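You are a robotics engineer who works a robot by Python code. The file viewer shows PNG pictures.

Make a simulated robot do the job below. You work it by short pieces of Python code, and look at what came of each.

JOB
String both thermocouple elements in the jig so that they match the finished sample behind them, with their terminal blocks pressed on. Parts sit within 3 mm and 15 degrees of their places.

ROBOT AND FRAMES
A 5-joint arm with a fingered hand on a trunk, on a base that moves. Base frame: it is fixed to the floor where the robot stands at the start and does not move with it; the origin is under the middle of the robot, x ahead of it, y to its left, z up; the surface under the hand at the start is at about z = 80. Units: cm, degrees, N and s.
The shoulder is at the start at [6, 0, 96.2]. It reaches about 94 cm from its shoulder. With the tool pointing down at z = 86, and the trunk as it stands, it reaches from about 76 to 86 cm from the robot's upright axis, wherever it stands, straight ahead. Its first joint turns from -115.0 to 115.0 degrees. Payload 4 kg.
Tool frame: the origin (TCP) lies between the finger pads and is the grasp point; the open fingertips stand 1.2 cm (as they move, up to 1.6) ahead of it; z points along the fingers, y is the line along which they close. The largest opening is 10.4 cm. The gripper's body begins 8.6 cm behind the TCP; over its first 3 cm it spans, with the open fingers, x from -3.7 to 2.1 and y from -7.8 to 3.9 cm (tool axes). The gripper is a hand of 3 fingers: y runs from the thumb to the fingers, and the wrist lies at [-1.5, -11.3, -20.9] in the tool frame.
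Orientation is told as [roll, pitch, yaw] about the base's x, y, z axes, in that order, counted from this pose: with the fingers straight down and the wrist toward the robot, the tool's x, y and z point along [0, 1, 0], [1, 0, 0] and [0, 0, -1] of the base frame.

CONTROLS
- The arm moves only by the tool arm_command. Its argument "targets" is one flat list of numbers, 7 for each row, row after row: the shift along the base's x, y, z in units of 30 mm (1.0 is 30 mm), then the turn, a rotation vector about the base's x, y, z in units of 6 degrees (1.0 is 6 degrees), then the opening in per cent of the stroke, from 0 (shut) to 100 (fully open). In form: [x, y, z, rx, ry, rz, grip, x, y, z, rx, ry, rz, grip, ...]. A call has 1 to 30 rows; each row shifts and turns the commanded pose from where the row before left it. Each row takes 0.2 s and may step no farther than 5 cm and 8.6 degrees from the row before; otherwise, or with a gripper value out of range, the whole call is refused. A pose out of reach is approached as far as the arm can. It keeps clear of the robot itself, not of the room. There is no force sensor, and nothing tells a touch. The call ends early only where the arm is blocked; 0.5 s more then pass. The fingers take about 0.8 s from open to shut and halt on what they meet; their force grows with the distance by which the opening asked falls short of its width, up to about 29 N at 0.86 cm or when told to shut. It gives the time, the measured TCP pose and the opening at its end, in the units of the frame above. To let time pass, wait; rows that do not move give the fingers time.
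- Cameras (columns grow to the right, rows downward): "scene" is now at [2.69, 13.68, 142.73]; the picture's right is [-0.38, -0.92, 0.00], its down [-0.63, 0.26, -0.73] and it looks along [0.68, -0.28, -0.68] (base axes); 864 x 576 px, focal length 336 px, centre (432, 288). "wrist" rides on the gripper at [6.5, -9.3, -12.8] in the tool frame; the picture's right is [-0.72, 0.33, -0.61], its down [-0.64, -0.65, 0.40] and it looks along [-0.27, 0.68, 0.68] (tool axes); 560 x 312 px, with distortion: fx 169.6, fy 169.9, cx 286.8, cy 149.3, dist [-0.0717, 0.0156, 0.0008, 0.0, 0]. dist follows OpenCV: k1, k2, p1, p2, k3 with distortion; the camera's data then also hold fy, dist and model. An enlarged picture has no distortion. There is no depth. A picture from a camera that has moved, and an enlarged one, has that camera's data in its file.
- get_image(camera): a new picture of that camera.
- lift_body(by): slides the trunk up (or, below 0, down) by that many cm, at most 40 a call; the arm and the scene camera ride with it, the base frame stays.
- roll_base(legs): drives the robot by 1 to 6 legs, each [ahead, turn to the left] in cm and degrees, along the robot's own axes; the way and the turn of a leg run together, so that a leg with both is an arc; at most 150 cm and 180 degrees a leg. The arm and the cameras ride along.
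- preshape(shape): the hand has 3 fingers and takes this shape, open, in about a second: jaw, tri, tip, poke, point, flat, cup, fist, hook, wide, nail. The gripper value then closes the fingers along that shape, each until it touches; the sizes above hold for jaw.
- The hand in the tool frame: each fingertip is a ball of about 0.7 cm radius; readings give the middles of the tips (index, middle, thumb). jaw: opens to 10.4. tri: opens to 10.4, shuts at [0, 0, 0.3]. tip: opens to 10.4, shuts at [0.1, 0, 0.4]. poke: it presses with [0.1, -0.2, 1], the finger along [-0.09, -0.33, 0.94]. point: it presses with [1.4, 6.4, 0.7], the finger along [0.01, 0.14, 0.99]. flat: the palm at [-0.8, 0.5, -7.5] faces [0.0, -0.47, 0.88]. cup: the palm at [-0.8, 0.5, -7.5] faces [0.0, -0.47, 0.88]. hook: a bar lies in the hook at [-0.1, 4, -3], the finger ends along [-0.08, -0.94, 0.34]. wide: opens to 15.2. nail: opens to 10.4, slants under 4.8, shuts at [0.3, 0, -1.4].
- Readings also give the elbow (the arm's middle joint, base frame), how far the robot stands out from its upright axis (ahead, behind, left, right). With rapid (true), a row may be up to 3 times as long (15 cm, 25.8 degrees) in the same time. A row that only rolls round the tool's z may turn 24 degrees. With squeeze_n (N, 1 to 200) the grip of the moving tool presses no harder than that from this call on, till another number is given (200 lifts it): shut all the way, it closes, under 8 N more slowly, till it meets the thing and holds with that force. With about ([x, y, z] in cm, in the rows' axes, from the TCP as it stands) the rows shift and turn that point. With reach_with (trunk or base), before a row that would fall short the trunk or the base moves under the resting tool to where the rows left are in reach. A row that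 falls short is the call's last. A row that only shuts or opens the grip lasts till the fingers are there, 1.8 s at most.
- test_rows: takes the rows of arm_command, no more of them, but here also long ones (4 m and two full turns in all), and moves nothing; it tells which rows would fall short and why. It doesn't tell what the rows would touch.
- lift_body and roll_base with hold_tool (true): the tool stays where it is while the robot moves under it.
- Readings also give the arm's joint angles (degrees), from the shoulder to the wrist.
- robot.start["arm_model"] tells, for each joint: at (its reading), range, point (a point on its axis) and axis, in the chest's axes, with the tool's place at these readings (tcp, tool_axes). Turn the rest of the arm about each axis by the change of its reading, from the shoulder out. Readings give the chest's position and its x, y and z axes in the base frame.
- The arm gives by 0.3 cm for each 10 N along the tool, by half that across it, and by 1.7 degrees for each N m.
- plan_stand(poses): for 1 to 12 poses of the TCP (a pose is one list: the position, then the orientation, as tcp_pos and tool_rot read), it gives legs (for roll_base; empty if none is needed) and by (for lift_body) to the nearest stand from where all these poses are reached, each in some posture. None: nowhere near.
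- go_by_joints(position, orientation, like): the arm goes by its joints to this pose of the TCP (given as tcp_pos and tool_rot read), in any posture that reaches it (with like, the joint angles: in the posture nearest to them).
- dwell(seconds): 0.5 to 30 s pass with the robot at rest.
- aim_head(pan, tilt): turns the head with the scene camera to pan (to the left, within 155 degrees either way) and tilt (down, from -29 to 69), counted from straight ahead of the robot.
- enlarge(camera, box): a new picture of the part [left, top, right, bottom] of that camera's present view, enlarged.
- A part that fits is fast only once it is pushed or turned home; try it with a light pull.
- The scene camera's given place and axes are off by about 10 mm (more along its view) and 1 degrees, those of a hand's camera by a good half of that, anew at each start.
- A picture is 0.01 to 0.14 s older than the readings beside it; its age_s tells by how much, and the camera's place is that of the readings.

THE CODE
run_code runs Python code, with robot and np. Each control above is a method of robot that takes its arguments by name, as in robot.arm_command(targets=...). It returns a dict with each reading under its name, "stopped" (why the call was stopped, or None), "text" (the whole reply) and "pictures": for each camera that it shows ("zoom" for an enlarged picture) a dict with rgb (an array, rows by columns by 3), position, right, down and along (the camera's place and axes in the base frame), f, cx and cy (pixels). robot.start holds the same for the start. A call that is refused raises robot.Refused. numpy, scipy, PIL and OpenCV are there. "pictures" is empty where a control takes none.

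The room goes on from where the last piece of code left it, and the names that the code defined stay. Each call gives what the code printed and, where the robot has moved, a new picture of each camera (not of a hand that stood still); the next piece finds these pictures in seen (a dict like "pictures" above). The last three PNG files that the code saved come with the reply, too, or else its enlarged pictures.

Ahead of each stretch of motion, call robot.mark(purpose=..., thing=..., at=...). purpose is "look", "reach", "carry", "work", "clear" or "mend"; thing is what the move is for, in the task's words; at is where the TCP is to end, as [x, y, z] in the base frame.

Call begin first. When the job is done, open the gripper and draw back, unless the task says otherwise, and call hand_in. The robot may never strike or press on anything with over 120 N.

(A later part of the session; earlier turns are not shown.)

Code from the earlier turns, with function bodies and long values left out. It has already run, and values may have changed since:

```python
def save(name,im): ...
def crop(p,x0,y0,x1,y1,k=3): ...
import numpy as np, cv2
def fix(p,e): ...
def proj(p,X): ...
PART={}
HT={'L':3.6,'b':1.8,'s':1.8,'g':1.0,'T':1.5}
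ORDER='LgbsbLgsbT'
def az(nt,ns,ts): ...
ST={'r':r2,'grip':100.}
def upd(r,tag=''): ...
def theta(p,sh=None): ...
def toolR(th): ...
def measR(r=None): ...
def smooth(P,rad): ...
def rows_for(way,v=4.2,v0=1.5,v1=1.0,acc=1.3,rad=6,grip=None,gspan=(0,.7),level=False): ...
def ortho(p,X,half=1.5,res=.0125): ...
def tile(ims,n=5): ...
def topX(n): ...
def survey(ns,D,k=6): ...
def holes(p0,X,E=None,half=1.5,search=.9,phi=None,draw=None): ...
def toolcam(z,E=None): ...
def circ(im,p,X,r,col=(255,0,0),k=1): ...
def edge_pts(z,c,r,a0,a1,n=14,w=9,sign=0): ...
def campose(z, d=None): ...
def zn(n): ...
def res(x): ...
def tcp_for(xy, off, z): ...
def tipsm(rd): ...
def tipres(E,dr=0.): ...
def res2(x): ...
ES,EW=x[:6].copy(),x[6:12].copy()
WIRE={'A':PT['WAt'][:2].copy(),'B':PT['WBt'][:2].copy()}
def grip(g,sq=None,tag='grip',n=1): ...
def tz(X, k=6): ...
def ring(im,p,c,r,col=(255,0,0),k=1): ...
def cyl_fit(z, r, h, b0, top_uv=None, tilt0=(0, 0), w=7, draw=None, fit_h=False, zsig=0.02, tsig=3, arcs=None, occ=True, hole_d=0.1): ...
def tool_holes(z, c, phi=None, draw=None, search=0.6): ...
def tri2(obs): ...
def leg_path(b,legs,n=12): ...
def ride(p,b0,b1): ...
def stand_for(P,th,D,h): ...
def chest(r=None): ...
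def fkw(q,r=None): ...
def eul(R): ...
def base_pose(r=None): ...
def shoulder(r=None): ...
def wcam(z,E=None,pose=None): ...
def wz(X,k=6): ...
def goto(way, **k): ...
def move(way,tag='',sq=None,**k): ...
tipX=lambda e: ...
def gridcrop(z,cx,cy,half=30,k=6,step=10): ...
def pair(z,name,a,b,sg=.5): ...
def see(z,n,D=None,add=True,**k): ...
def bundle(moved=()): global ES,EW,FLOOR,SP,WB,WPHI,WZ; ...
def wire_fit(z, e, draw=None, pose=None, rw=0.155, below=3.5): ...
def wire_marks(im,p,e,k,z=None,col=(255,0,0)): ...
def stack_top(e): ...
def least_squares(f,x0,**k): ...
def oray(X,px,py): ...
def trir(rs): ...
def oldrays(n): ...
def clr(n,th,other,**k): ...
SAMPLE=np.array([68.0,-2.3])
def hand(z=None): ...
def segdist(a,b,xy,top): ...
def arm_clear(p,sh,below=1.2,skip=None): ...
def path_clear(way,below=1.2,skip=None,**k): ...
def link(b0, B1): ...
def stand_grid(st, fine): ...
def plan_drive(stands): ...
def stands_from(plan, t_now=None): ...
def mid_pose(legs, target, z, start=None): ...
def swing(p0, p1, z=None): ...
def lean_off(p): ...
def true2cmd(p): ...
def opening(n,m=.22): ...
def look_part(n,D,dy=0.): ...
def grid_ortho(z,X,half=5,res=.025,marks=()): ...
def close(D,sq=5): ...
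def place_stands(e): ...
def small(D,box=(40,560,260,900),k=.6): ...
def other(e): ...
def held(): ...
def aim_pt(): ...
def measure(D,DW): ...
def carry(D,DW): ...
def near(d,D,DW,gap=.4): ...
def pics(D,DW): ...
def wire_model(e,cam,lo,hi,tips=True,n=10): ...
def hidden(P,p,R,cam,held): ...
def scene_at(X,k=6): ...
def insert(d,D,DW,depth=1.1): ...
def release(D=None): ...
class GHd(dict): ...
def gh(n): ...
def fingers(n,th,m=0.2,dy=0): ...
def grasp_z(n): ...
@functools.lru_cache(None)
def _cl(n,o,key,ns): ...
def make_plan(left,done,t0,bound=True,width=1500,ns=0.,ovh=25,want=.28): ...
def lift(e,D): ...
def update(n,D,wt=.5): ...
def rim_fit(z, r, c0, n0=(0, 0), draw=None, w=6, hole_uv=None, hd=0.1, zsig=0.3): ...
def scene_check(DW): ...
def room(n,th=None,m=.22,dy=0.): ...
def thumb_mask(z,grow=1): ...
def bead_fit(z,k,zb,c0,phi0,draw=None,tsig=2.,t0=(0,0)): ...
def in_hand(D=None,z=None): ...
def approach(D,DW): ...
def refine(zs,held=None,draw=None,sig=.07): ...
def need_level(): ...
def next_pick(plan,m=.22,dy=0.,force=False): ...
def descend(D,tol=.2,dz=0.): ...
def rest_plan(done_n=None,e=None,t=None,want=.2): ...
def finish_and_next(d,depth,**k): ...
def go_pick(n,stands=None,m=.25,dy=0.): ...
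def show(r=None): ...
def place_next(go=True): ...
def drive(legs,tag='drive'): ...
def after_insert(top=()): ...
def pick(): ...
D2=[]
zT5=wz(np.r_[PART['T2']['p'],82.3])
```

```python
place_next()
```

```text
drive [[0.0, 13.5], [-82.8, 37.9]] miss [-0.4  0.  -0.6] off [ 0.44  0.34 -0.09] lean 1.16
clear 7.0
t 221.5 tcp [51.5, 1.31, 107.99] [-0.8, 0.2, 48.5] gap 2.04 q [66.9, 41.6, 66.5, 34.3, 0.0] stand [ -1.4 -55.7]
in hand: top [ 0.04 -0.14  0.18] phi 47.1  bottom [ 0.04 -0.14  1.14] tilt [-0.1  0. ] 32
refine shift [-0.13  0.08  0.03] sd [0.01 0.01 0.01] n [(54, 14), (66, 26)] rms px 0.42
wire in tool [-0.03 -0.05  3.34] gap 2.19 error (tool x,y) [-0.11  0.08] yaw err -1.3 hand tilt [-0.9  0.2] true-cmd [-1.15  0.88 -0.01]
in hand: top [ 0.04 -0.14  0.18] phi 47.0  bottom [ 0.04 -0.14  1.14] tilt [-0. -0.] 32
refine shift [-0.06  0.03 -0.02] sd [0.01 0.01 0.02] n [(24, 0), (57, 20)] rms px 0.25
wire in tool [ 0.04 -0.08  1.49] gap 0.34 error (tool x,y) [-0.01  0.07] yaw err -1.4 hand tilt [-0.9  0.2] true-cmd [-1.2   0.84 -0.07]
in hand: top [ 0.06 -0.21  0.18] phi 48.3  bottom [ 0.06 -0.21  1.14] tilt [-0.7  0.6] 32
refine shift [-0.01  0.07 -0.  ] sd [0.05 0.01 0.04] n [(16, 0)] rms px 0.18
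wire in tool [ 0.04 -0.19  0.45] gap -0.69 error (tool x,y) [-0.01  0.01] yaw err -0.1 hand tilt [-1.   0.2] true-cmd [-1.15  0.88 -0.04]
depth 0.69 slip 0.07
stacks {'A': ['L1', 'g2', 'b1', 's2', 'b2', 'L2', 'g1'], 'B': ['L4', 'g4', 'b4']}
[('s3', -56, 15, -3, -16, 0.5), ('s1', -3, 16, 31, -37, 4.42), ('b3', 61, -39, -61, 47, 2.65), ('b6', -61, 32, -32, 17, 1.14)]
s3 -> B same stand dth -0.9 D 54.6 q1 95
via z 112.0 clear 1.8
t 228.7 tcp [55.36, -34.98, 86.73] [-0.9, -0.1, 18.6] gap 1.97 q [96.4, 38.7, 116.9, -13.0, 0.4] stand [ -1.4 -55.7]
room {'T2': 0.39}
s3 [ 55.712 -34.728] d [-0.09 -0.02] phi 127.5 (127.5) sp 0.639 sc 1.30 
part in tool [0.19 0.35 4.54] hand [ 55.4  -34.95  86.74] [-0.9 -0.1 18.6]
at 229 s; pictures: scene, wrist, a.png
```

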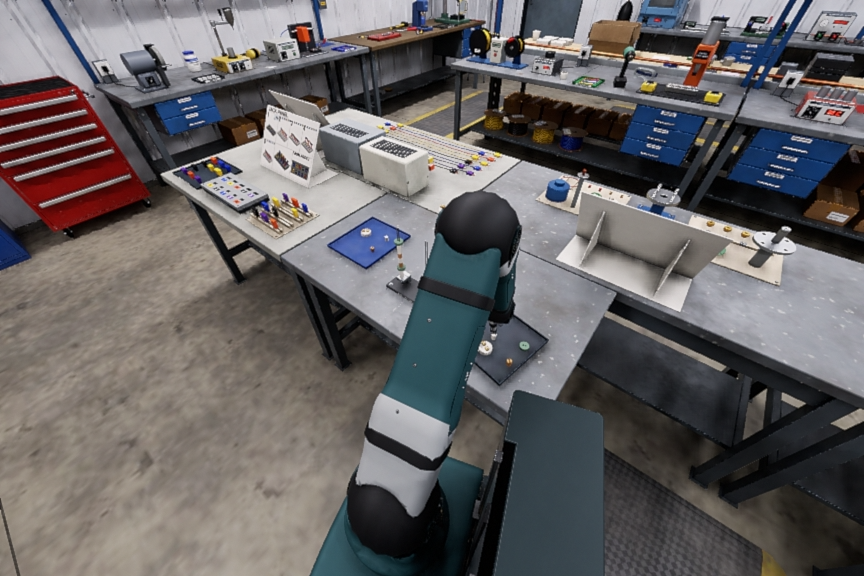

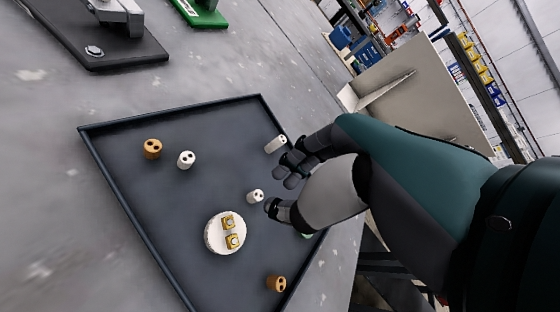

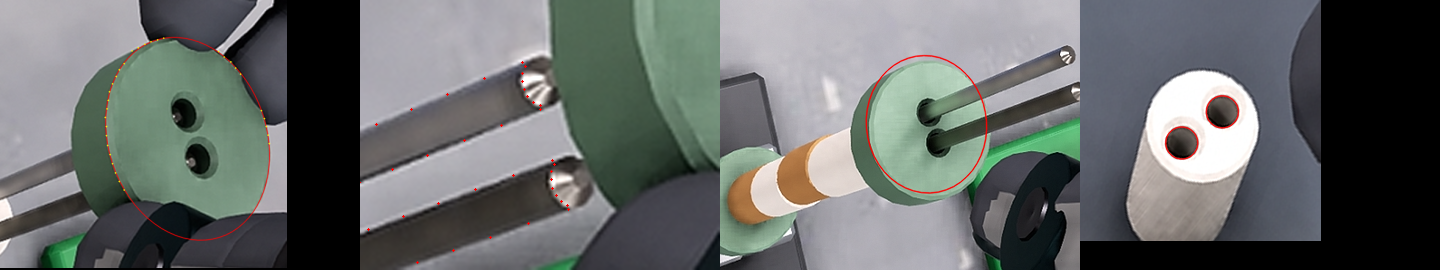

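```python
pick()
```

```text
in hand: top [-0.12  0.19 -0.04] phi 108.8  bottom [-0.09  0.18  1.74] tilt [-0.8  0.3] [24, 24, 20, 15, 7, 3]
off centre [-0.08  0.02] zb 1.74 phi before 108.9
closed: gap 0.83 [[0.9, 1.08, 0.47], [-0.99, 0.78, 0.39], [0.06, -1.26, 0.26]]
in hand: top [-0.    0.01 -0.04] phi 109.8  bottom [ 0.04 -0.01  1.74] tilt [-1.4  0.7] [24, 24, 15, 13, 4, 0]
via z 91.2 clear 20.7
t 233.5 tcp [55.39, -34.49, 110.14] [-1.1, -0.1, 18.8] gap 0.59 q [96.4, 11.3, 110.9, 20.5, 0.2] stand [ -1.4 -55.7]
in hand: top [ 0.   -0.01 -0.04] phi 107.6  bottom [0.07 0.01 1.74] tilt [-2.2 -0.5] [24, 24, 14, 12, 3, 0]
at 233 s; pictures: scene, wrist, a.png
```

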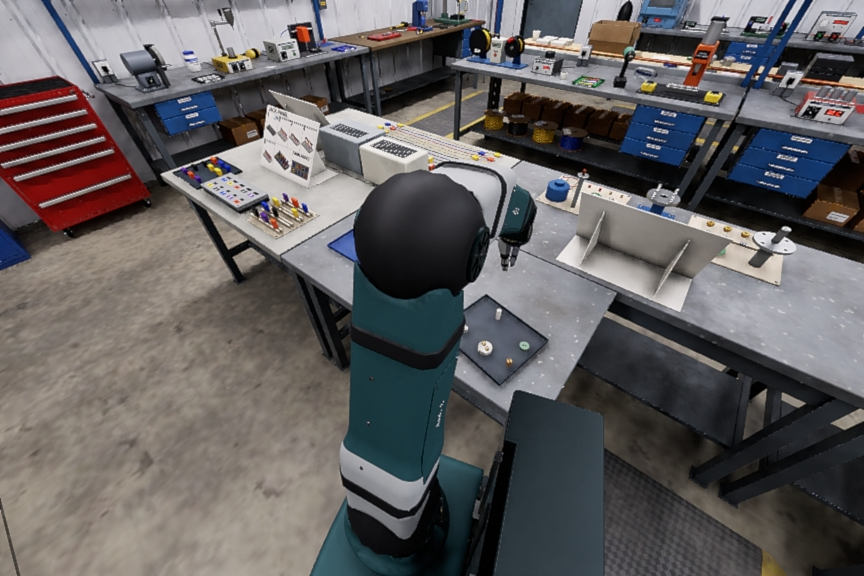

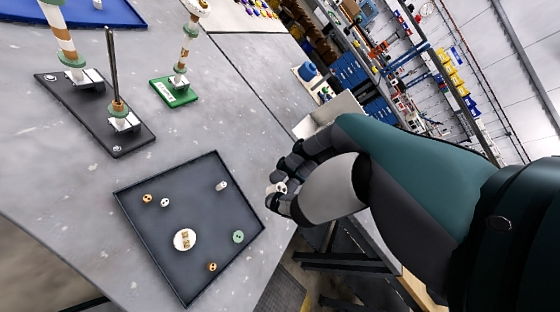

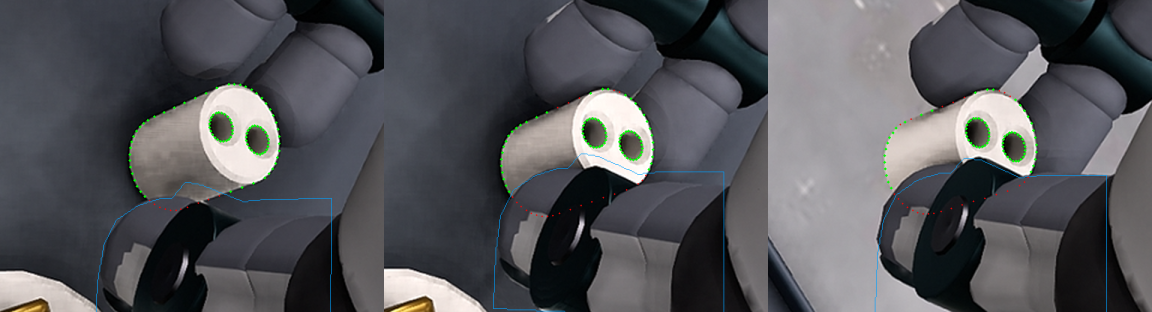

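```python
place_next()
```

```text
drive [[56.4, -25.1]] miss [ 0.2 -0.3  0.1] off [-0.53 -0.01 -0.18] lean 0.02
clear 5.8
t 238.3 tcp [52.62, -9.8, 107.94] [-0.1, -0.2, -10.1] gap 0.69 q [100.8, 18.9, 104.1, 19.6, -0.2] stand [-4.4 -0.2]
in hand: top [-0.02  0.01 -0.04] phi 109.0  bottom [0.06 0.   1.74] tilt [-2.3  0.2] [23, 24, 11, 11, 4, 0]
refine shift [-0.06  0.03 -0.02] sd [0.01 0.   0.02] n [(58, 20), (64, 24)] rms px 0.35
wire in tool [0.1  0.14 3.21] gap 1.48 error (tool x,y) [0.06 0.14] yaw err 1.9 hand tilt [-0.1 -0.3] true-cmd [-0.14  0.03  0.08]
in hand: top [-0.01  0.01 -0.04] phi 108.9  bottom [0.06 0.   1.74] tilt [-2.3  0.2] [23, 24, 11, 13, 3, 0]
refine shift [-0.01 -0.01  0.01] sd [0.01 0.   0.02] n [(36, 2), (65, 25)] rms px 0.24
wire in tool [0.05 0.   2.17] gap 0.44 error (tool x,y) [ 0.01 -0.  ] yaw err 1.9 hand tilt [-0.1 -0.1] true-cmd [-0.13  0.02  0.11]
in hand: top [-0.    0.01 -0.04] phi 109.3  bottom [0.01 0.01 1.74] tilt [-0.4  0.1] [24, 24, 13, 11, 1, 0]
refine shift [-0.03  0.02  0.01] sd [0.01 0.   0.02] n [(16, 0), (67, 27)] rms px 0.23
wire in tool [-0.05  0.03  0.77] gap -0.97 error (tool x,y) [-0.05  0.02] yaw err 2.4 hand tilt [-0.1 -0.1] true-cmd [-0.14  0.11  0.14]
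depth 0.97 slip 0.01
stacks {'A': ['L1', 'g2', 'b1', 's2', 'b2', 'L2', 'g1'], 'B': ['L4', 'g4', 'b4', 's3']}
[('s1', 0, 13, 35, -40, 4.43), ('b3', 61, -39, -61, 47, 2.65), ('b6', -61, 32, -32, 17, 1.14), ('L3', -33, -7, -35, 20, 2.32)]
s1 -> A same stand dth -0.8 D 72.9 q1 71
via z 104.8 clear 1.8
t 245.9 tcp [63.55, 24.93, 86.86] [-0.1, -0.2, 19.7] gap 1.84 q [70.8, 61.0, 68.2, 13.5, -0.3] stand [-4.4 -0.2]
room {}
s1 [63.906 24.948] d [-0.02  0.1 ] phi 149.9 (149.9) sp 0.641 sc 1.09 
part in tool [-0.11  0.28  4.66] hand [63.58 24.96 86.85] [-0.2 -0.2 19.8]
at 246 s; pictures: scene, wrist, a.png
```

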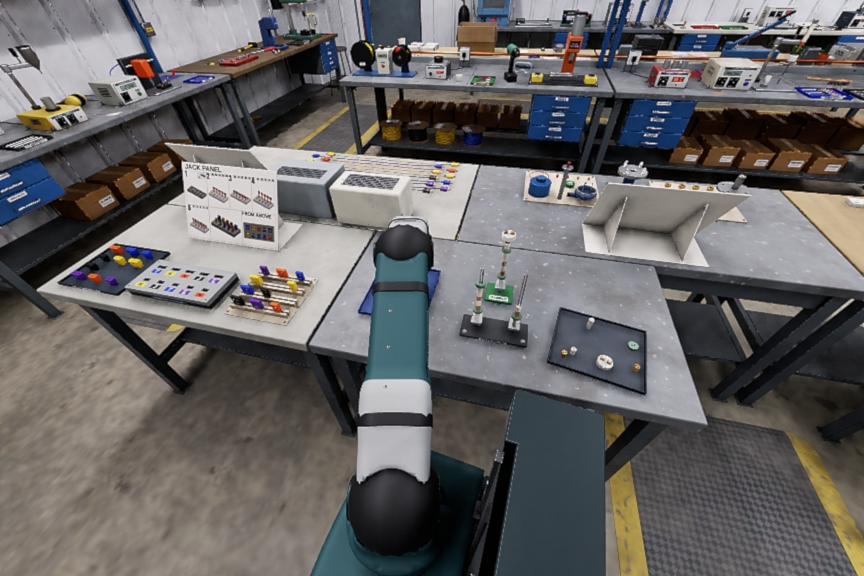

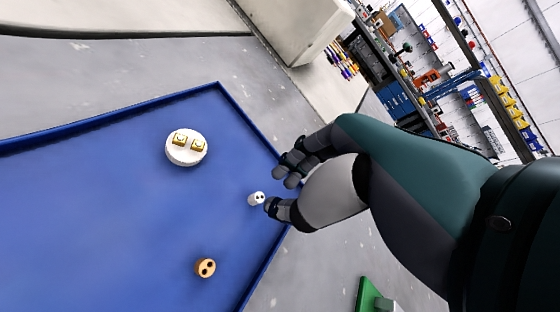

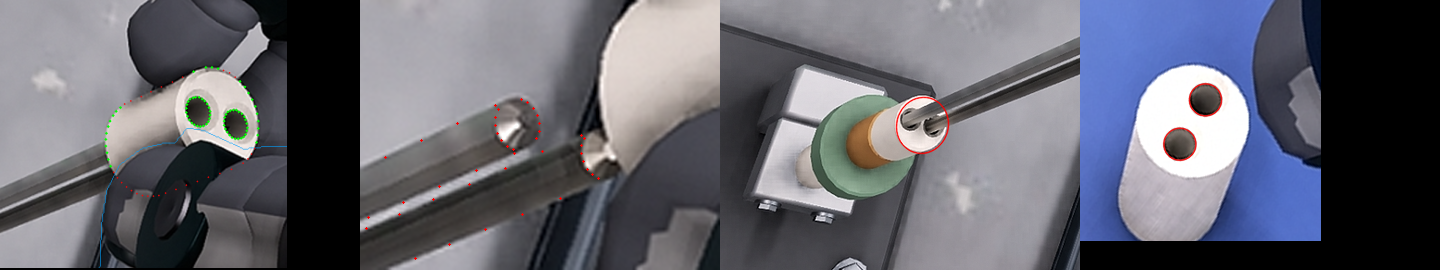

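```python
sa=scene_at(np.r_[(SAMPLE+WIRE['A'])/2,96.],5); SA=sa
im=crop(sa,250,0,650,576,2).copy(); q=fix(sa,ES); q['cx']-=250
zs_=WB+np.cumsum([0]+[HT[k] for k in ORDER[:-1]])
for xy in (SAMPLE,WIRE['A']):
    for z_ in zs_:
        u=proj(q,np.r_[xy,z_]-.7*np.r_[(xy-q['position'][:2])/np.linalg.norm(xy-q['position'][:2]),0])*2; cv2.line(im,(int(u[0]+45),int(u[1])),(int(u[0]+70),int(u[1])),(255,0,0),1)
save('b.png',im); print(zs_)
pick()
```

```text
[ 84.491  88.251  89.311  91.191  93.071  94.951  98.711  99.771 101.651 103.531]
in hand: top [-0.11  0.12  0.01] phi 130.2  bottom [-0.1   0.11  1.79] tilt [-0.3  0.4] [24, 24, 19, 14, 7, 2]
off centre [-0.07 -0.05] zb 1.79 phi before 130.1
closed: gap 0.82 [[0.9, 0.83, 0.42], [-0.96, 0.95, 0.39], [-0.03, -1.3, 0.23]]
in hand: top [-0.07  0.01  0.01] phi 131.1  bottom [-0.11 -0.01  1.79] tilt [1.4 0.7] [18, 24, 11, 11, 5, 0]
via z 110.2 clear 2.2
t 252.2 tcp [65.72, -11.29, 110.39] [-0.1, -0.1, -9.6] gap 0.71 q [100.0, 39.7, 67.0, 36.1, 0.0] stand [-4.4 -0.2]
in hand: top [-0.06  0.08  0.01] phi 131.4  bottom [-0.15  0.01  1.79] tilt [2.7 2. ] [19, 24, 8, 9, 4, 0]
at 252 s; pictures: scene, wrist, b.png, a.png
```

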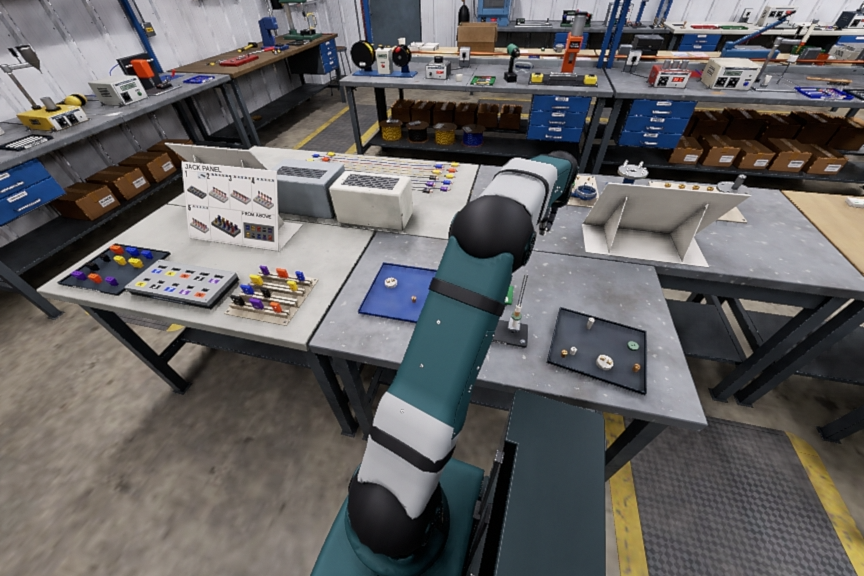

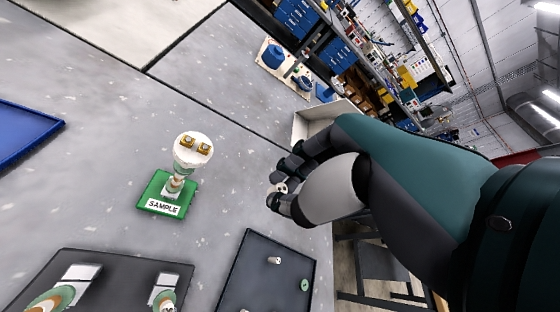

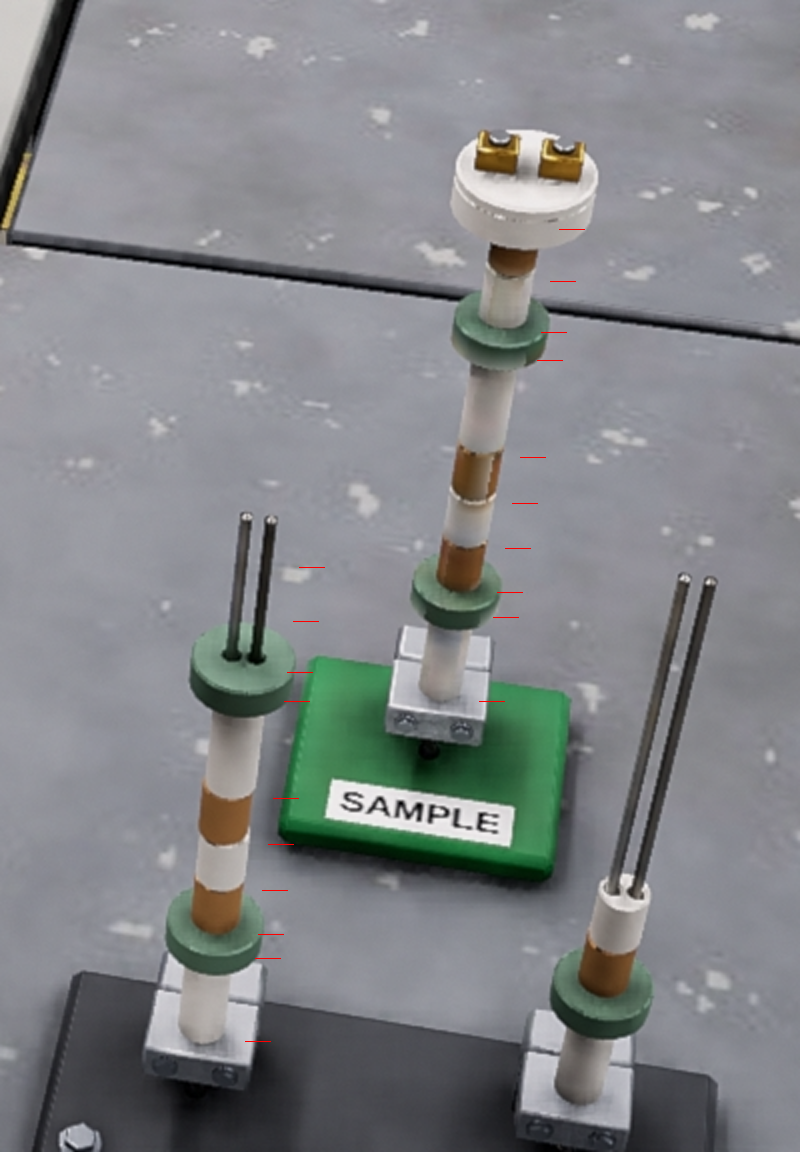

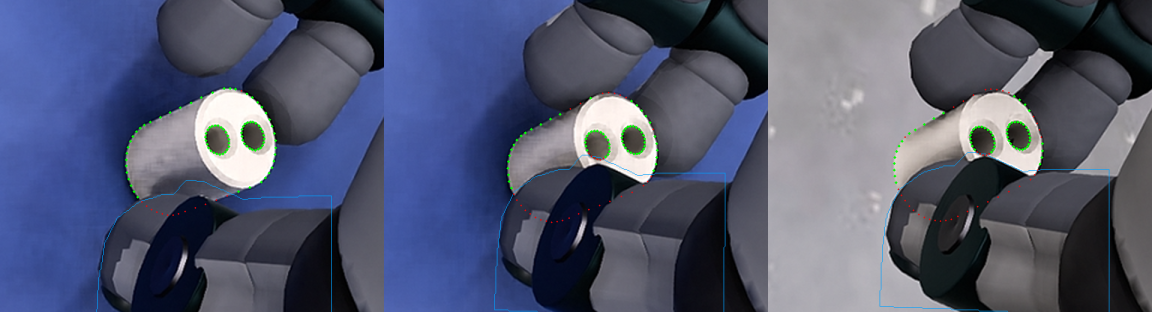

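```python
zS1=wz(np.r_[SAMPLE,105.5]); save('b.png',gridcrop(zS1,280,156,120,3,20)[:,:720])
place_next()
```

```text
drive [[42.5, 16.6], [0.0, -41.0]] miss [-0.1 -0.2 -0.1] off [0.06 0.18 0.18] lean 0.01
clear 7.9
t 257.8 tcp [51.62, 1.48, 108.06] [-0.2, -0.2, -34.2] gap 0.61 q [100.1, 41.6, 67.5, 33.7, -0.1] stand [-3.4 41.1]
in hand: top [0.   0.06 0.01] phi 129.0  bottom [-0.1   0.01  1.79] tilt [3.3 1.6] [19, 24, 9, 9, 3, 0]
refine shift [-0.    0.04 -0.02] sd [0.01 0.03 0.05] n [(31, 13)] rms px 0.74
wire in tool [-0.28  0.04  3.28] gap 1.49 error (tool x,y) [-0.2   0.02] yaw err -1.9 hand tilt [-0.1 -0.1] true-cmd [0.07 0.15 0.09]
in hand: top [-0.03  0.05  0.01] phi 129.0  bottom [-0.09  0.    1.79] tilt [1.7 1.4] [17, 24, 10, 11, 3, 0]
refine shift [-0.03 -0.02  0.  ] sd [0.01 0.03 0.04] n [(19, 4)] rms px 0.42
wire in tool [-0.05  0.02  2.21] gap 0.42 error (tool x,y) [0.03 0.01] yaw err -2.0 hand tilt [-0.1 -0.2] true-cmd [0.05 0.12 0.1 ]
in hand: top [-0.04  0.04  0.01] phi 129.2  bottom [-0.09 -0.02  1.79] tilt [1.7 2. ] [17, 24, 10, 11, 3, 0]
refine shift [ 0.03  0.01 -0.  ] sd [0.02 0.05 0.04] n [(9, 0)] rms px 0.14
wire in tool [-0.08 -0.03  0.78] gap -1.01 error (tool x,y) [ 0.   -0.03] yaw err -1.8 hand tilt [-0.1 -0.1] true-cmd [0.1  0.1  0.09]
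depth 1.01 slip 0.00
stacks {'A': ['L1', 'g2', 'b1', 's2', 'b2', 'L2', 'g1', 's1'], 'B': ['L4', 'g4', 'b4', 's3']}
[('b3', 61, -39, -61, 47, 2.65), ('b6', -61, 32, -32, 17, 1.14), ('L3', -33, -7, -35, 20, 2.32), ('g3', -36, -16, 18, -36, 1.09)]
b3 -> A drive dth 16.0 D 66.1 q1 82
drive [[0.0, 15.2], [19.0, -14.2]] miss [-0.  -0.1 -0.2] off [0.24 0.17 0.05] lean 0.08
via z 92.8 clear 15.3
t 266.8 tcp [55.61, 23.56, 86.84] [-0.1, 0.1, -32.1] gap 1.71 q [98.8, 54.5, 81.7, 6.9, 0.1] stand [ 3.8 58.5]
room {}
b3 [55.699 23.437] d [ 0.09 -0.  ] phi 10.5 (10.5) sp 0.638 sc 1.53 
part in tool [-0.12  0.19  4.6 ] hand [55.61 23.63 86.8 ] [ -0.    0.1 -32.1]
at 267 s; pictures: scene, wrist, b.png, a.png
```

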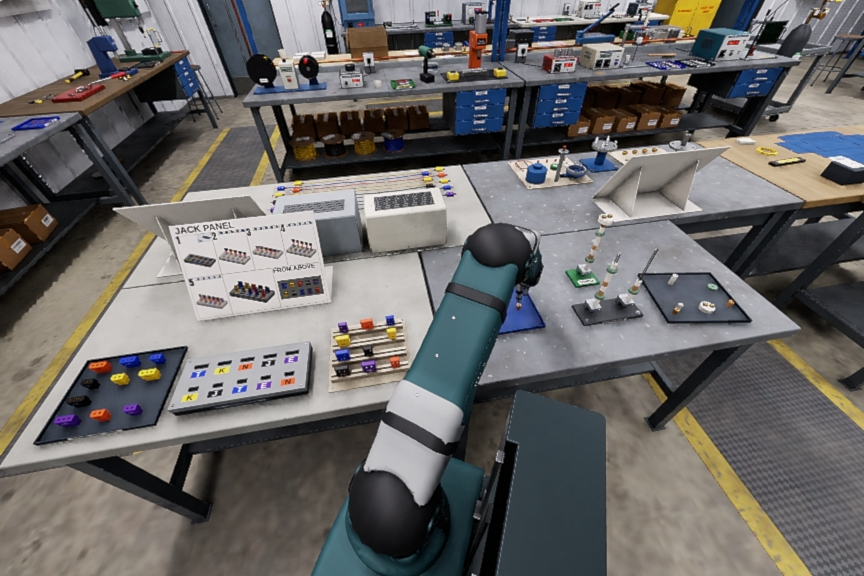

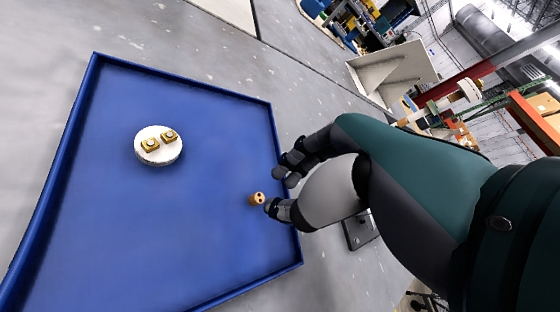

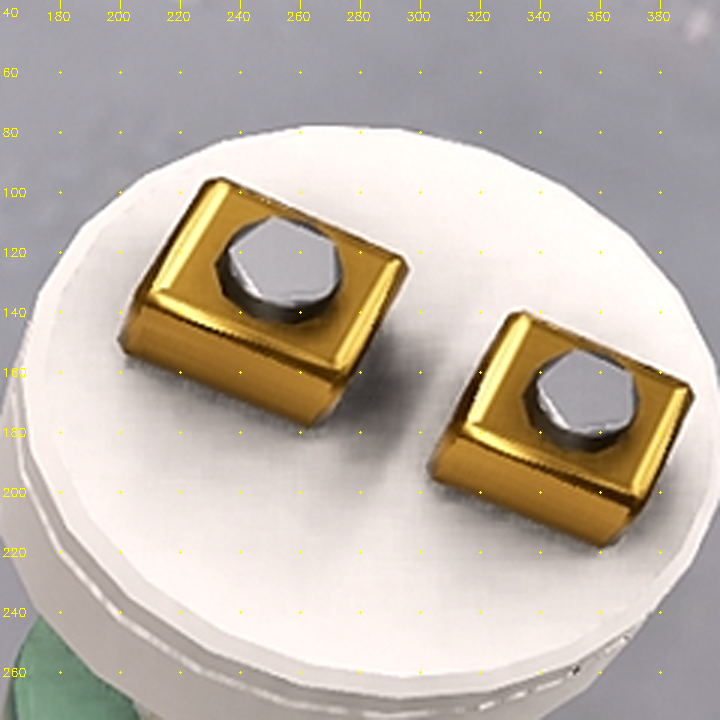

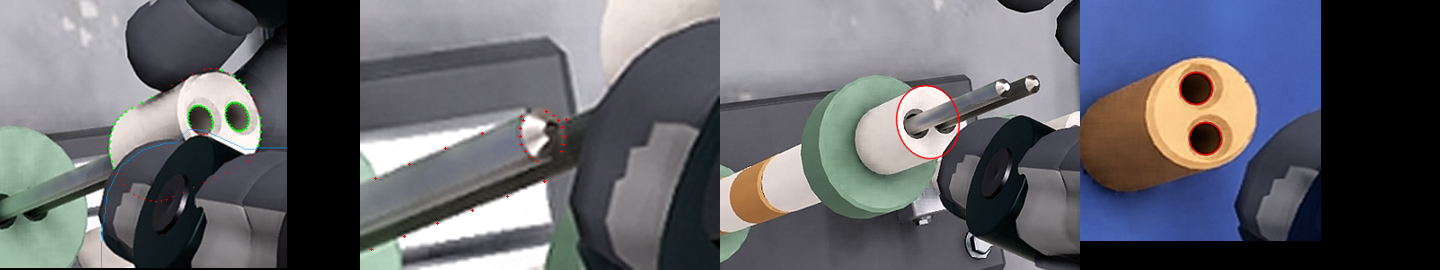

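```python
zS2=wz(np.r_[SAMPLE,104.]); zT6=wz(np.r_[PART['T']['p'],81.8]); save('b.png',tile([crop(zS2,130,0,430,312,2),crop(zT6,130,0,430,312,2)],2))
pick()
```

```text
in hand: top [-0.02  0.18 -0.05] phi 42.5  bottom [-0.02  0.16  1.73] tilt [-0.   0.4] [23, 24, 19, 12, 7, 3]
off centre [0.02 0.01] zb 1.73 phi before 42.6
closed: gap 0.58 [[0.94, 0.95, 0.4], [-0.79, 1.06, 0.34], [-0.01, -1.17, 0.33]]
in hand: top [-0.09  0.18 -0.05] phi 46.6  bottom [-0.12  0.14  1.73] tilt [0.7 1.4] [23, 15, 8, 11, 2, 0]
via z 91.2 clear 16.1
t 271.7 tcp [55.6, 23.76, 110.18] [-0.1, 0.1, -32.1] gap 0.62 q [98.8, 34.8, 75.5, 32.8, 0.1] stand [ 3.8 58.5]
in hand: top [-0.1   0.16 -0.05] phi 46.8  bottom [-0.13  0.1   1.73] tilt [0.9 2.2] [24, 17, 10, 11, 2, 0]
at 272 s; pictures: scene, wrist, b.png, a.png
```

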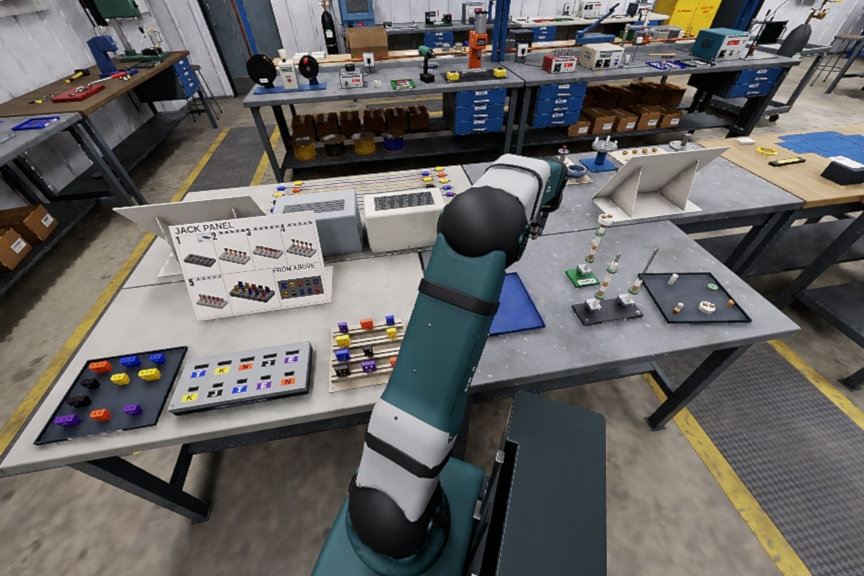

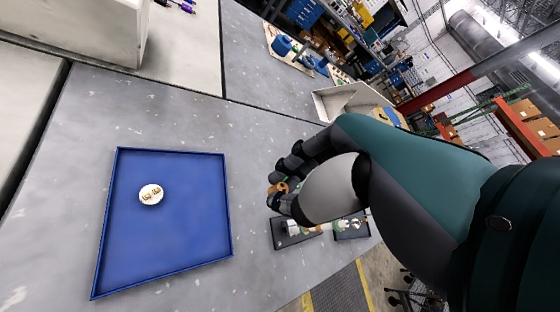

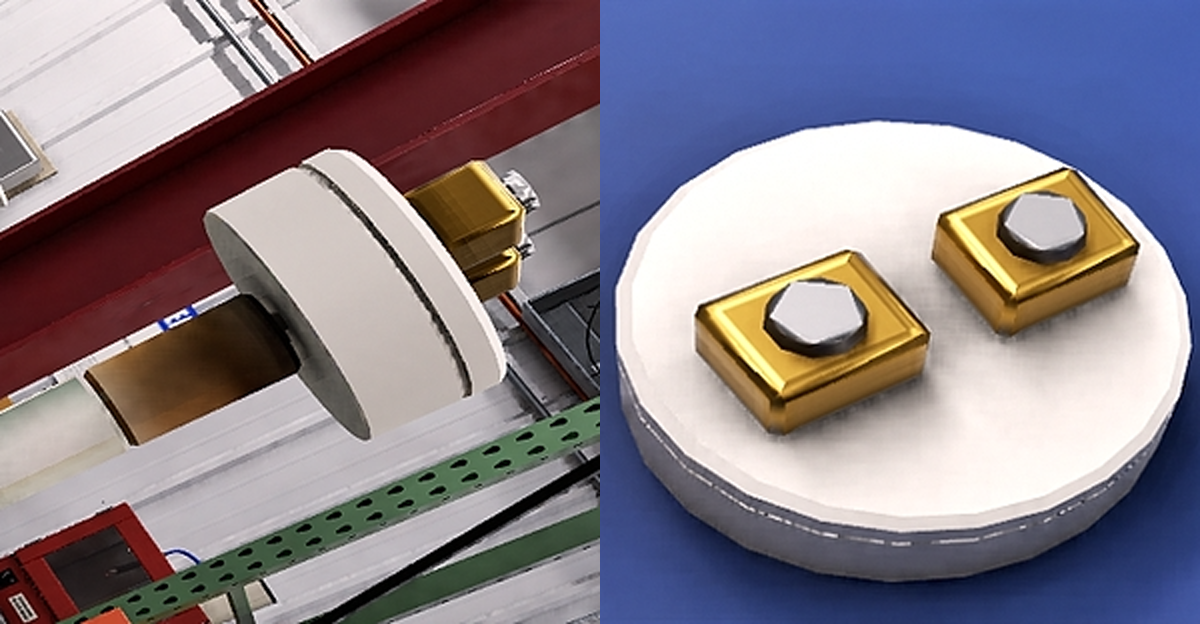

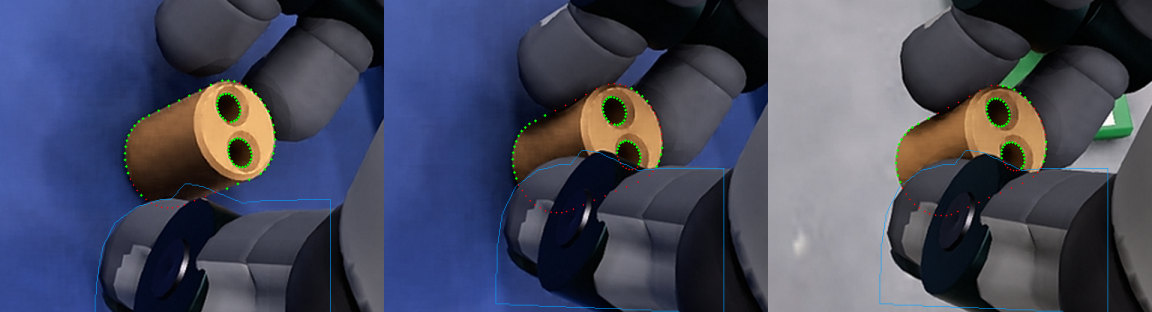

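```python
place_next()
```

```text
drive [[-120.9, 60.5]] miss [-0.3  1.2 -0.5] off [ 0.11 -0.16  0.03] lean 1.36
clear 3.6
t 281.7 tcp [51.28, 0.94, 107.73] [-0.3, 0.2, 48.6] gap 0.55 q [78.2, 39.6, 69.9, 32.5, 0.0] stand [ -2.2 -55.6]
in hand: top [-0.16  0.16 -0.05] phi 44.8  bottom [-0.12  0.14  1.73] tilt [-1.1  0.6] [24, 13, 8, 10, 2, 0]
refine shift [-0.04 -0.02 -0.02] sd [0.01 0.01 0.01] n [(54, 17), (66, 26)] rms px 0.37
wire in tool [0.07 0.51 2.94] gap 1.20 error (tool x,y) [0.19 0.36] yaw err -3.4 hand tilt [-0.4  0.3] true-cmd [-0.48 -0.1  -0.2 ]
in hand: top [-0.16  0.16 -0.05] phi 44.6  bottom [-0.12  0.14  1.73] tilt [-1.1  0.7] [23, 14, 7, 11, 2, 0]
refine shift [-0.05  0.03 -0.02] sd [0.01 0.01 0.01] n [(30, 0), (68, 28)] rms px 0.35
wire in tool [-0.1   0.15  2.13] gap 0.40 error (tool x,y) [0.02 0.  ] yaw err -3.4 hand tilt [-0.4  0.3] true-cmd [-0.46 -0.11 -0.2 ]
in hand: top [-0.2   0.16 -0.05] phi 46.4  bottom [-0.2   0.11  1.73] tilt [-0.   1.7] [24, 10, 6, 10, 2, 0]
refine shift [-0.    0.02 -0.  ] sd [0.05 0.02 0.04] n [(10, 0)] rms px 0.27
wire in tool [-0.13  0.09  0.76] gap -0.97 error (tool x,y) [ 0.08 -0.03] yaw err -1.4 hand tilt [-0.5  0.3] true-cmd [-0.43 -0.07 -0.17]
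depth 0.97 slip 0.04
stacks {'A': ['L1', 'g2', 'b1', 's2', 'b2', 'L2', 'g1', 's1', 'b3'], 'B': ['L4', 'g4', 'b4', 's3']}
[('b6', -56, 28, -28, 12, 1.06), ('L3', -28, -12, -31, 15, 2.35), ('g3', -31, -21, 25, -41, 0.89), ('T', 25, 0, 28, -35, 4.4)]
b6 -> B same stand dth -1.9 D 54.8 q1 94
via z 110.0 clear 2.1
t 288.5 tcp [49.52, -25.19, 86.63] [-0.7, 0.1, 31.1] gap 1.91 q [95.6, 36.8, 119.5, -14.3, 0.1] stand [ -2.2 -55.6]
room {}
b6 [ 49.78  -24.662] d [ 0.01 -0.03] phi 112.5 (112.4) sp 0.641 sc 1.51 
part in tool [0.37 0.46 4.49] hand [ 49.57 -25.17  86.69] [-0.7  0.2 31.1]
at 289 s; pictures: scene, wrist, a.png
```

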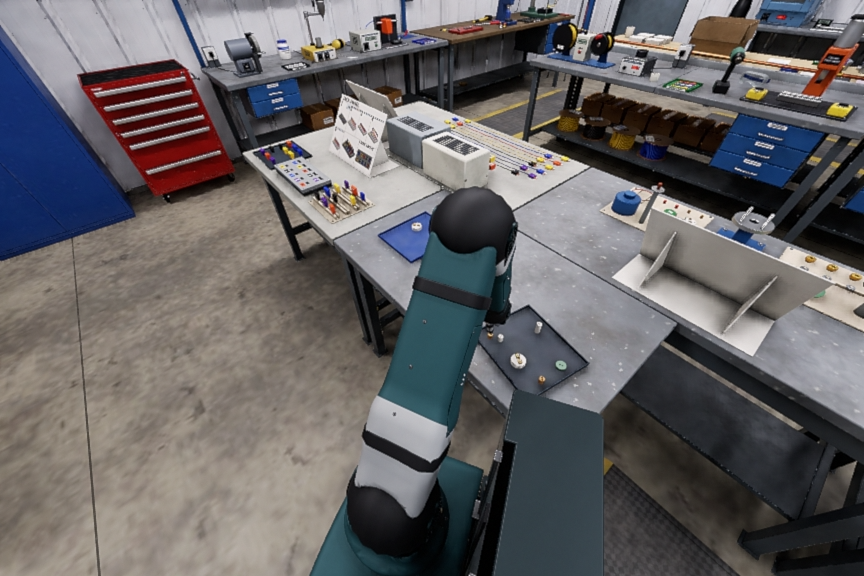

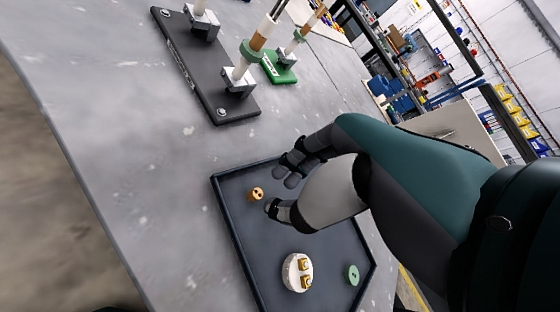

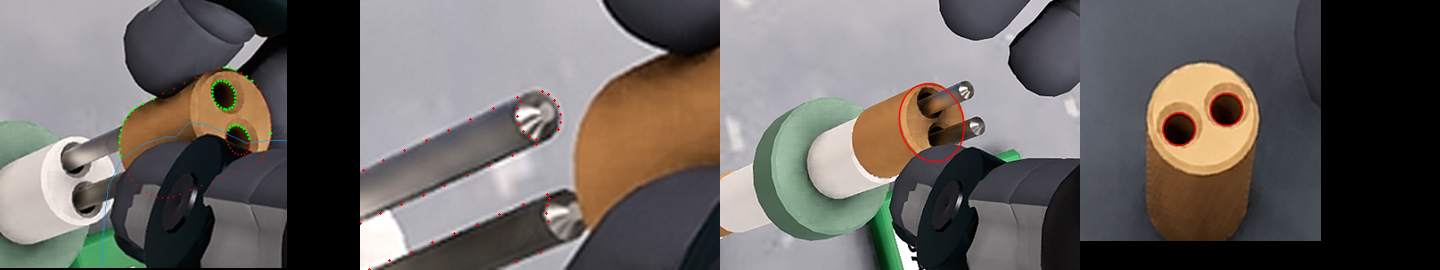

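```python
pick()
```

```text
in hand: top [ 0.03  0.23 -0.  ] phi 81.4  bottom [0.06 0.23 1.77] tilt [-0.7  0.1] [24, 23, 19, 17, 7, 4]
off centre [0.07 0.06] zb 1.78 phi before 81.4
closed: gap 0.82 [[0.93, 0.89, 0.39], [-0.82, 0.82, 0.44], [-0.01, -1.27, 0.34]]
in hand: top [-0.21  0.09 -0.  ] phi 89.1  bottom [-0.09  0.07  1.77] tilt [-3.9  0.7] [24, 20, 7, 10, 3, 0]
via z 91.2 clear 4.2
t 294.3 tcp [43.67, -14.47, 110.08] [-0.5, 0.2, 44.1] gap 0.55 q [82.8, 11.5, 109.5, 20.9, -0.3] stand [ -2.2 -55.7]
in hand: top [-0.14  0.05 -0.  ] phi 90.8  bottom [-0.16  0.01  1.77] tilt [0.6 1.2] [24, 21, 7, 11, 2, 0]
at 294 s; pictures: scene, wrist, a.png
```

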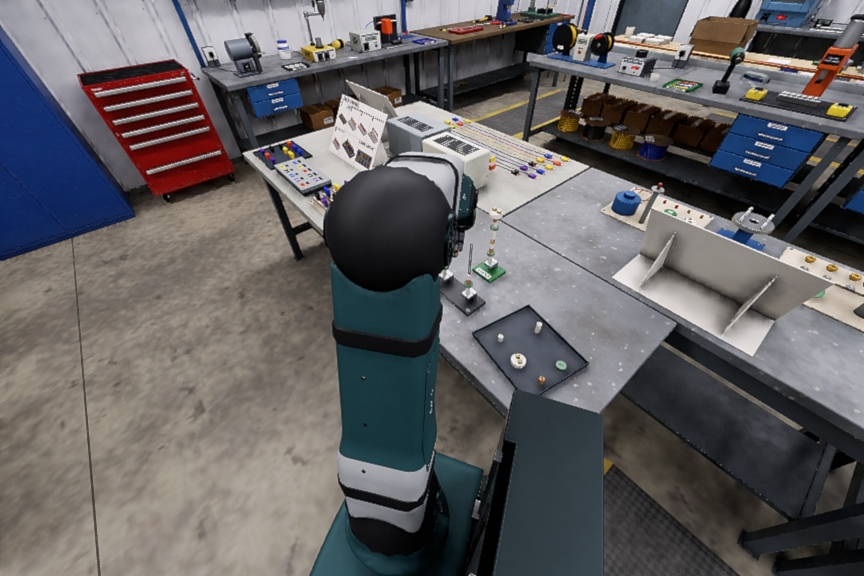

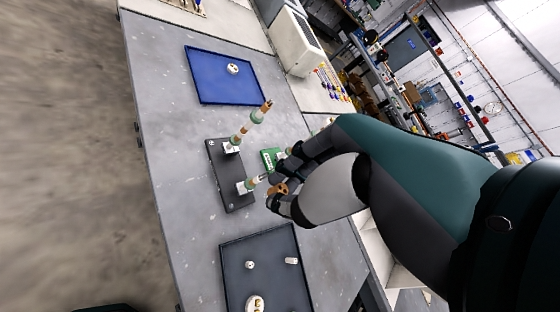

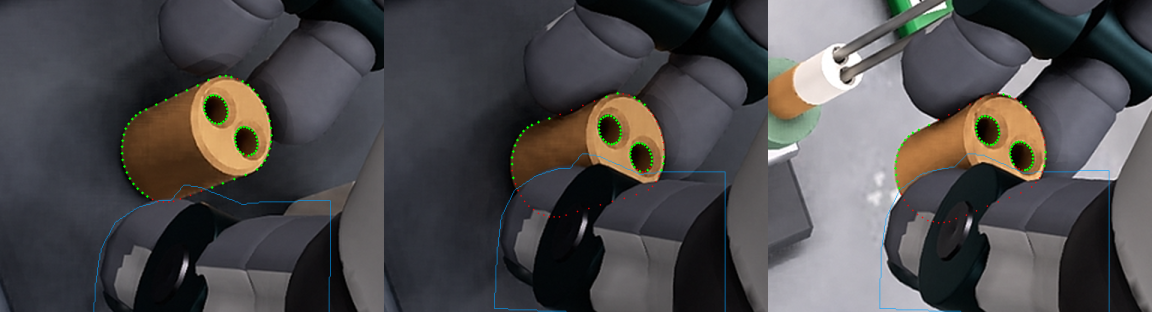

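```python
place_next()
```

```text
drive [[39.6, -43.5]] miss [-0.1 -0.2  0.1] off [-0.48 -0.65 -0.2 ] lean 0.01
clear 8.5
t 299.5 tcp [52.69, -9.12, 107.83] [0.1, 0.0, 6.8] gap 0.37 q [76.4, 14.6, 110.1, 18.3, 0.3] stand [ -3.4 -16.9]
in hand: top [-0.13  0.07 -0.  ] phi 90.7  bottom [-0.06 -0.02  1.77] tilt [-2.1  2.7] [24, 19, 8, 12, 3, 0]
refine shift [-0.03  0.04  0.05] sd [0.01 0.   0.02] n [(39, 4), (60, 21)] rms px 0.43
wire in tool [-0.7  -0.04  3.27] gap 1.50 error (tool x,y) [-0.62 -0.04] yaw err 0.7 hand tilt [0.1 0. ] true-cmd [0.   0.53 0.1 ]
in hand: top [-0.13  0.07 -0.  ] phi 90.7  bottom [-0.06 -0.01  1.77] tilt [-2.1  2.6] [24, 19, 7, 11, 2, 0]
refine shift [-0.04  0.08 -0.03] sd [0.01 0.   0.02] n [(33, 0), (67, 27)] rms px 0.52
wire in tool [-0.15  0.01  2.15] gap 0.37 error (tool x,y) [-0.08  0.01] yaw err 0.2 hand tilt [0.1 0. ] true-cmd [-0.03  0.61  0.07]
in hand: top [-0.13  0.07 -0.  ] phi 90.8  bottom [-0.07 -0.02  1.77] tilt [-1.8  2.8] [23, 19, 6, 11, 2, 0]
refine shift [-0.02  0.04  0.01] sd [0.01 0.01 0.02] n [(22, 0), (62, 25)] rms px 0.41
wire in tool [-0.1  -0.05  0.83] gap -0.95 error (tool x,y) [-0.03 -0.05] yaw err 0.3 hand tilt [0.1 0. ] true-cmd [0.03 0.62 0.12]
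depth 0.95 slip 0.00
stacks {'A': ['L1', 'g2', 'b1', 's2', 'b2', 'L2', 'g1', 's1', 'b3'], 'B': ['L4', 'g4', 'b4', 's3', 'b6']}
[('L3', -17, -22, -21, 5, 2.29), ('g3', -46, -6, 6, -26, 1.5), ('T', 6, 17, 10, -19, 3.37), ('s4', 11, -44, -75, 49, 3.13)]
L3 -> B same stand dth 1.4 D 65.7 q1 97
via z 106.7 clear 1.8
t 306.0 tcp [62.8, -30.08, 88.61] [0.0, 0.1, -12.7] gap 1.76 q [96.1, 48.7, 89.9, 4.6, -0.1] stand [ -3.4 -16.9]
room {}
L3 [ 62.768 -30.845] d [-0.14  0.04] phi 63.6 (70.3) sp 0.741 sc 0.04 BAD
part in tool [-0.66  0.15  4.57] hand [ 62.78 -30.17  88.64] [ -0.    0.2 -12.7]
at 306 s; pictures: scene, wrist, a.png
```

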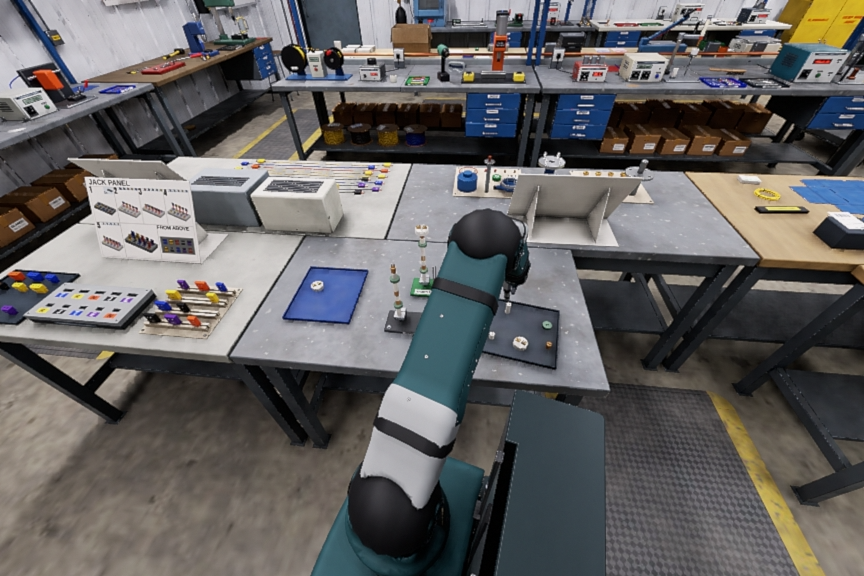

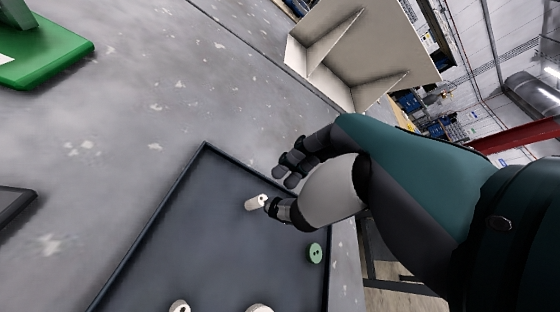

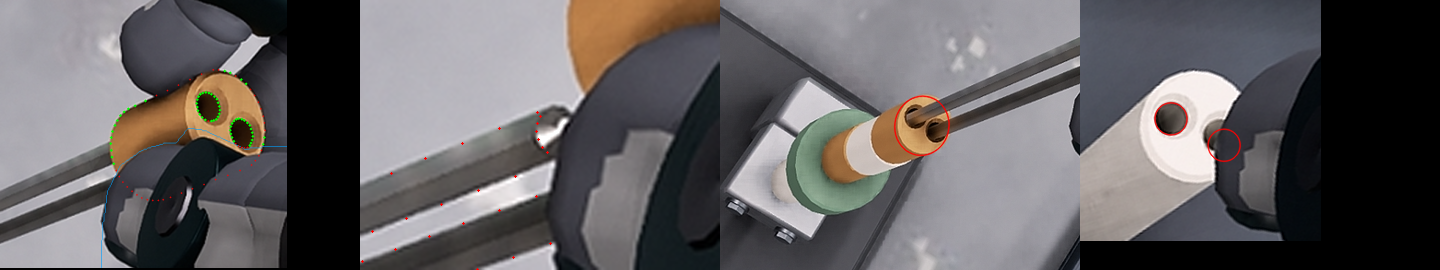

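```python
z,h,p,R=ST['seen']; ST['cmd']=p.copy()
h['good']=True; h['c']=np.r_[PART['L3']['p']+[-.083,.06],h['c'][2]]; h['phi']=70.3
def drive(legs,tag='drive'):
    b0=base_pose(); p0=ST['cmd'].copy(); was=chest()[1][2,2]<.99999
    r=upd(robot.roll_base(legs=[[float(a),float(t)] for a,t in legs]),tag); b1=base_pose()
    ST['cmd']=ride(p0,b0,b1); off=hand()[0]-ST['cmd']-lean_off(ST['cmd']); lean=np.degrees(np.arccos(min(1,chest()[1][2,2])))
    print('drive',np.round(legs,1).tolist(),'miss',(b1-leg_path(b0,legs)[-1]).round(1),'off',off.round(2),'lean %.2f'%lean); ST['cmd']+=(.3 if was else .7)*off
    if r.get('stopped'): print(r['text']); raise RuntimeError('base stopped')
    return r
pick()
```

```text
in hand: top [-0.05  0.18 -0.81] phi 83.7  bottom [-0.03  0.17  2.85] tilt [-0.3  0.1] [24, 24, 20, 17, 15, 6]
off centre [-0.01  0.01] zb 2.85 phi before 83.0
closed: gap 0.59 [[0.89, 0.94, 0.49], [-1.02, 0.94, 0.41], [0.03, -1.17, 0.37]]
in hand: top [-0.01  0.15 -0.81] phi 89.9  bottom [-0.17  0.04  2.84] tilt [2.6 1.7] [24, 24, 19, 16, 10, 0]
via z 97.2 clear 2.4
t 311.6 tcp [52.71, -9.9, 111.34] [0.0, 0.1, 6.3] gap 0.55 q [77.2, 12.0, 107.4, 23.7, 0.0] stand [ -3.4 -16.9]
in hand: top [-0.03  0.09 -0.81] phi 87.8  bottom [-0.15 -0.09  2.84] tilt [2.  2.8] [24, 24, 17, 16, 11, 1]
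at 312 s; pictures: scene, wrist, a.png
```

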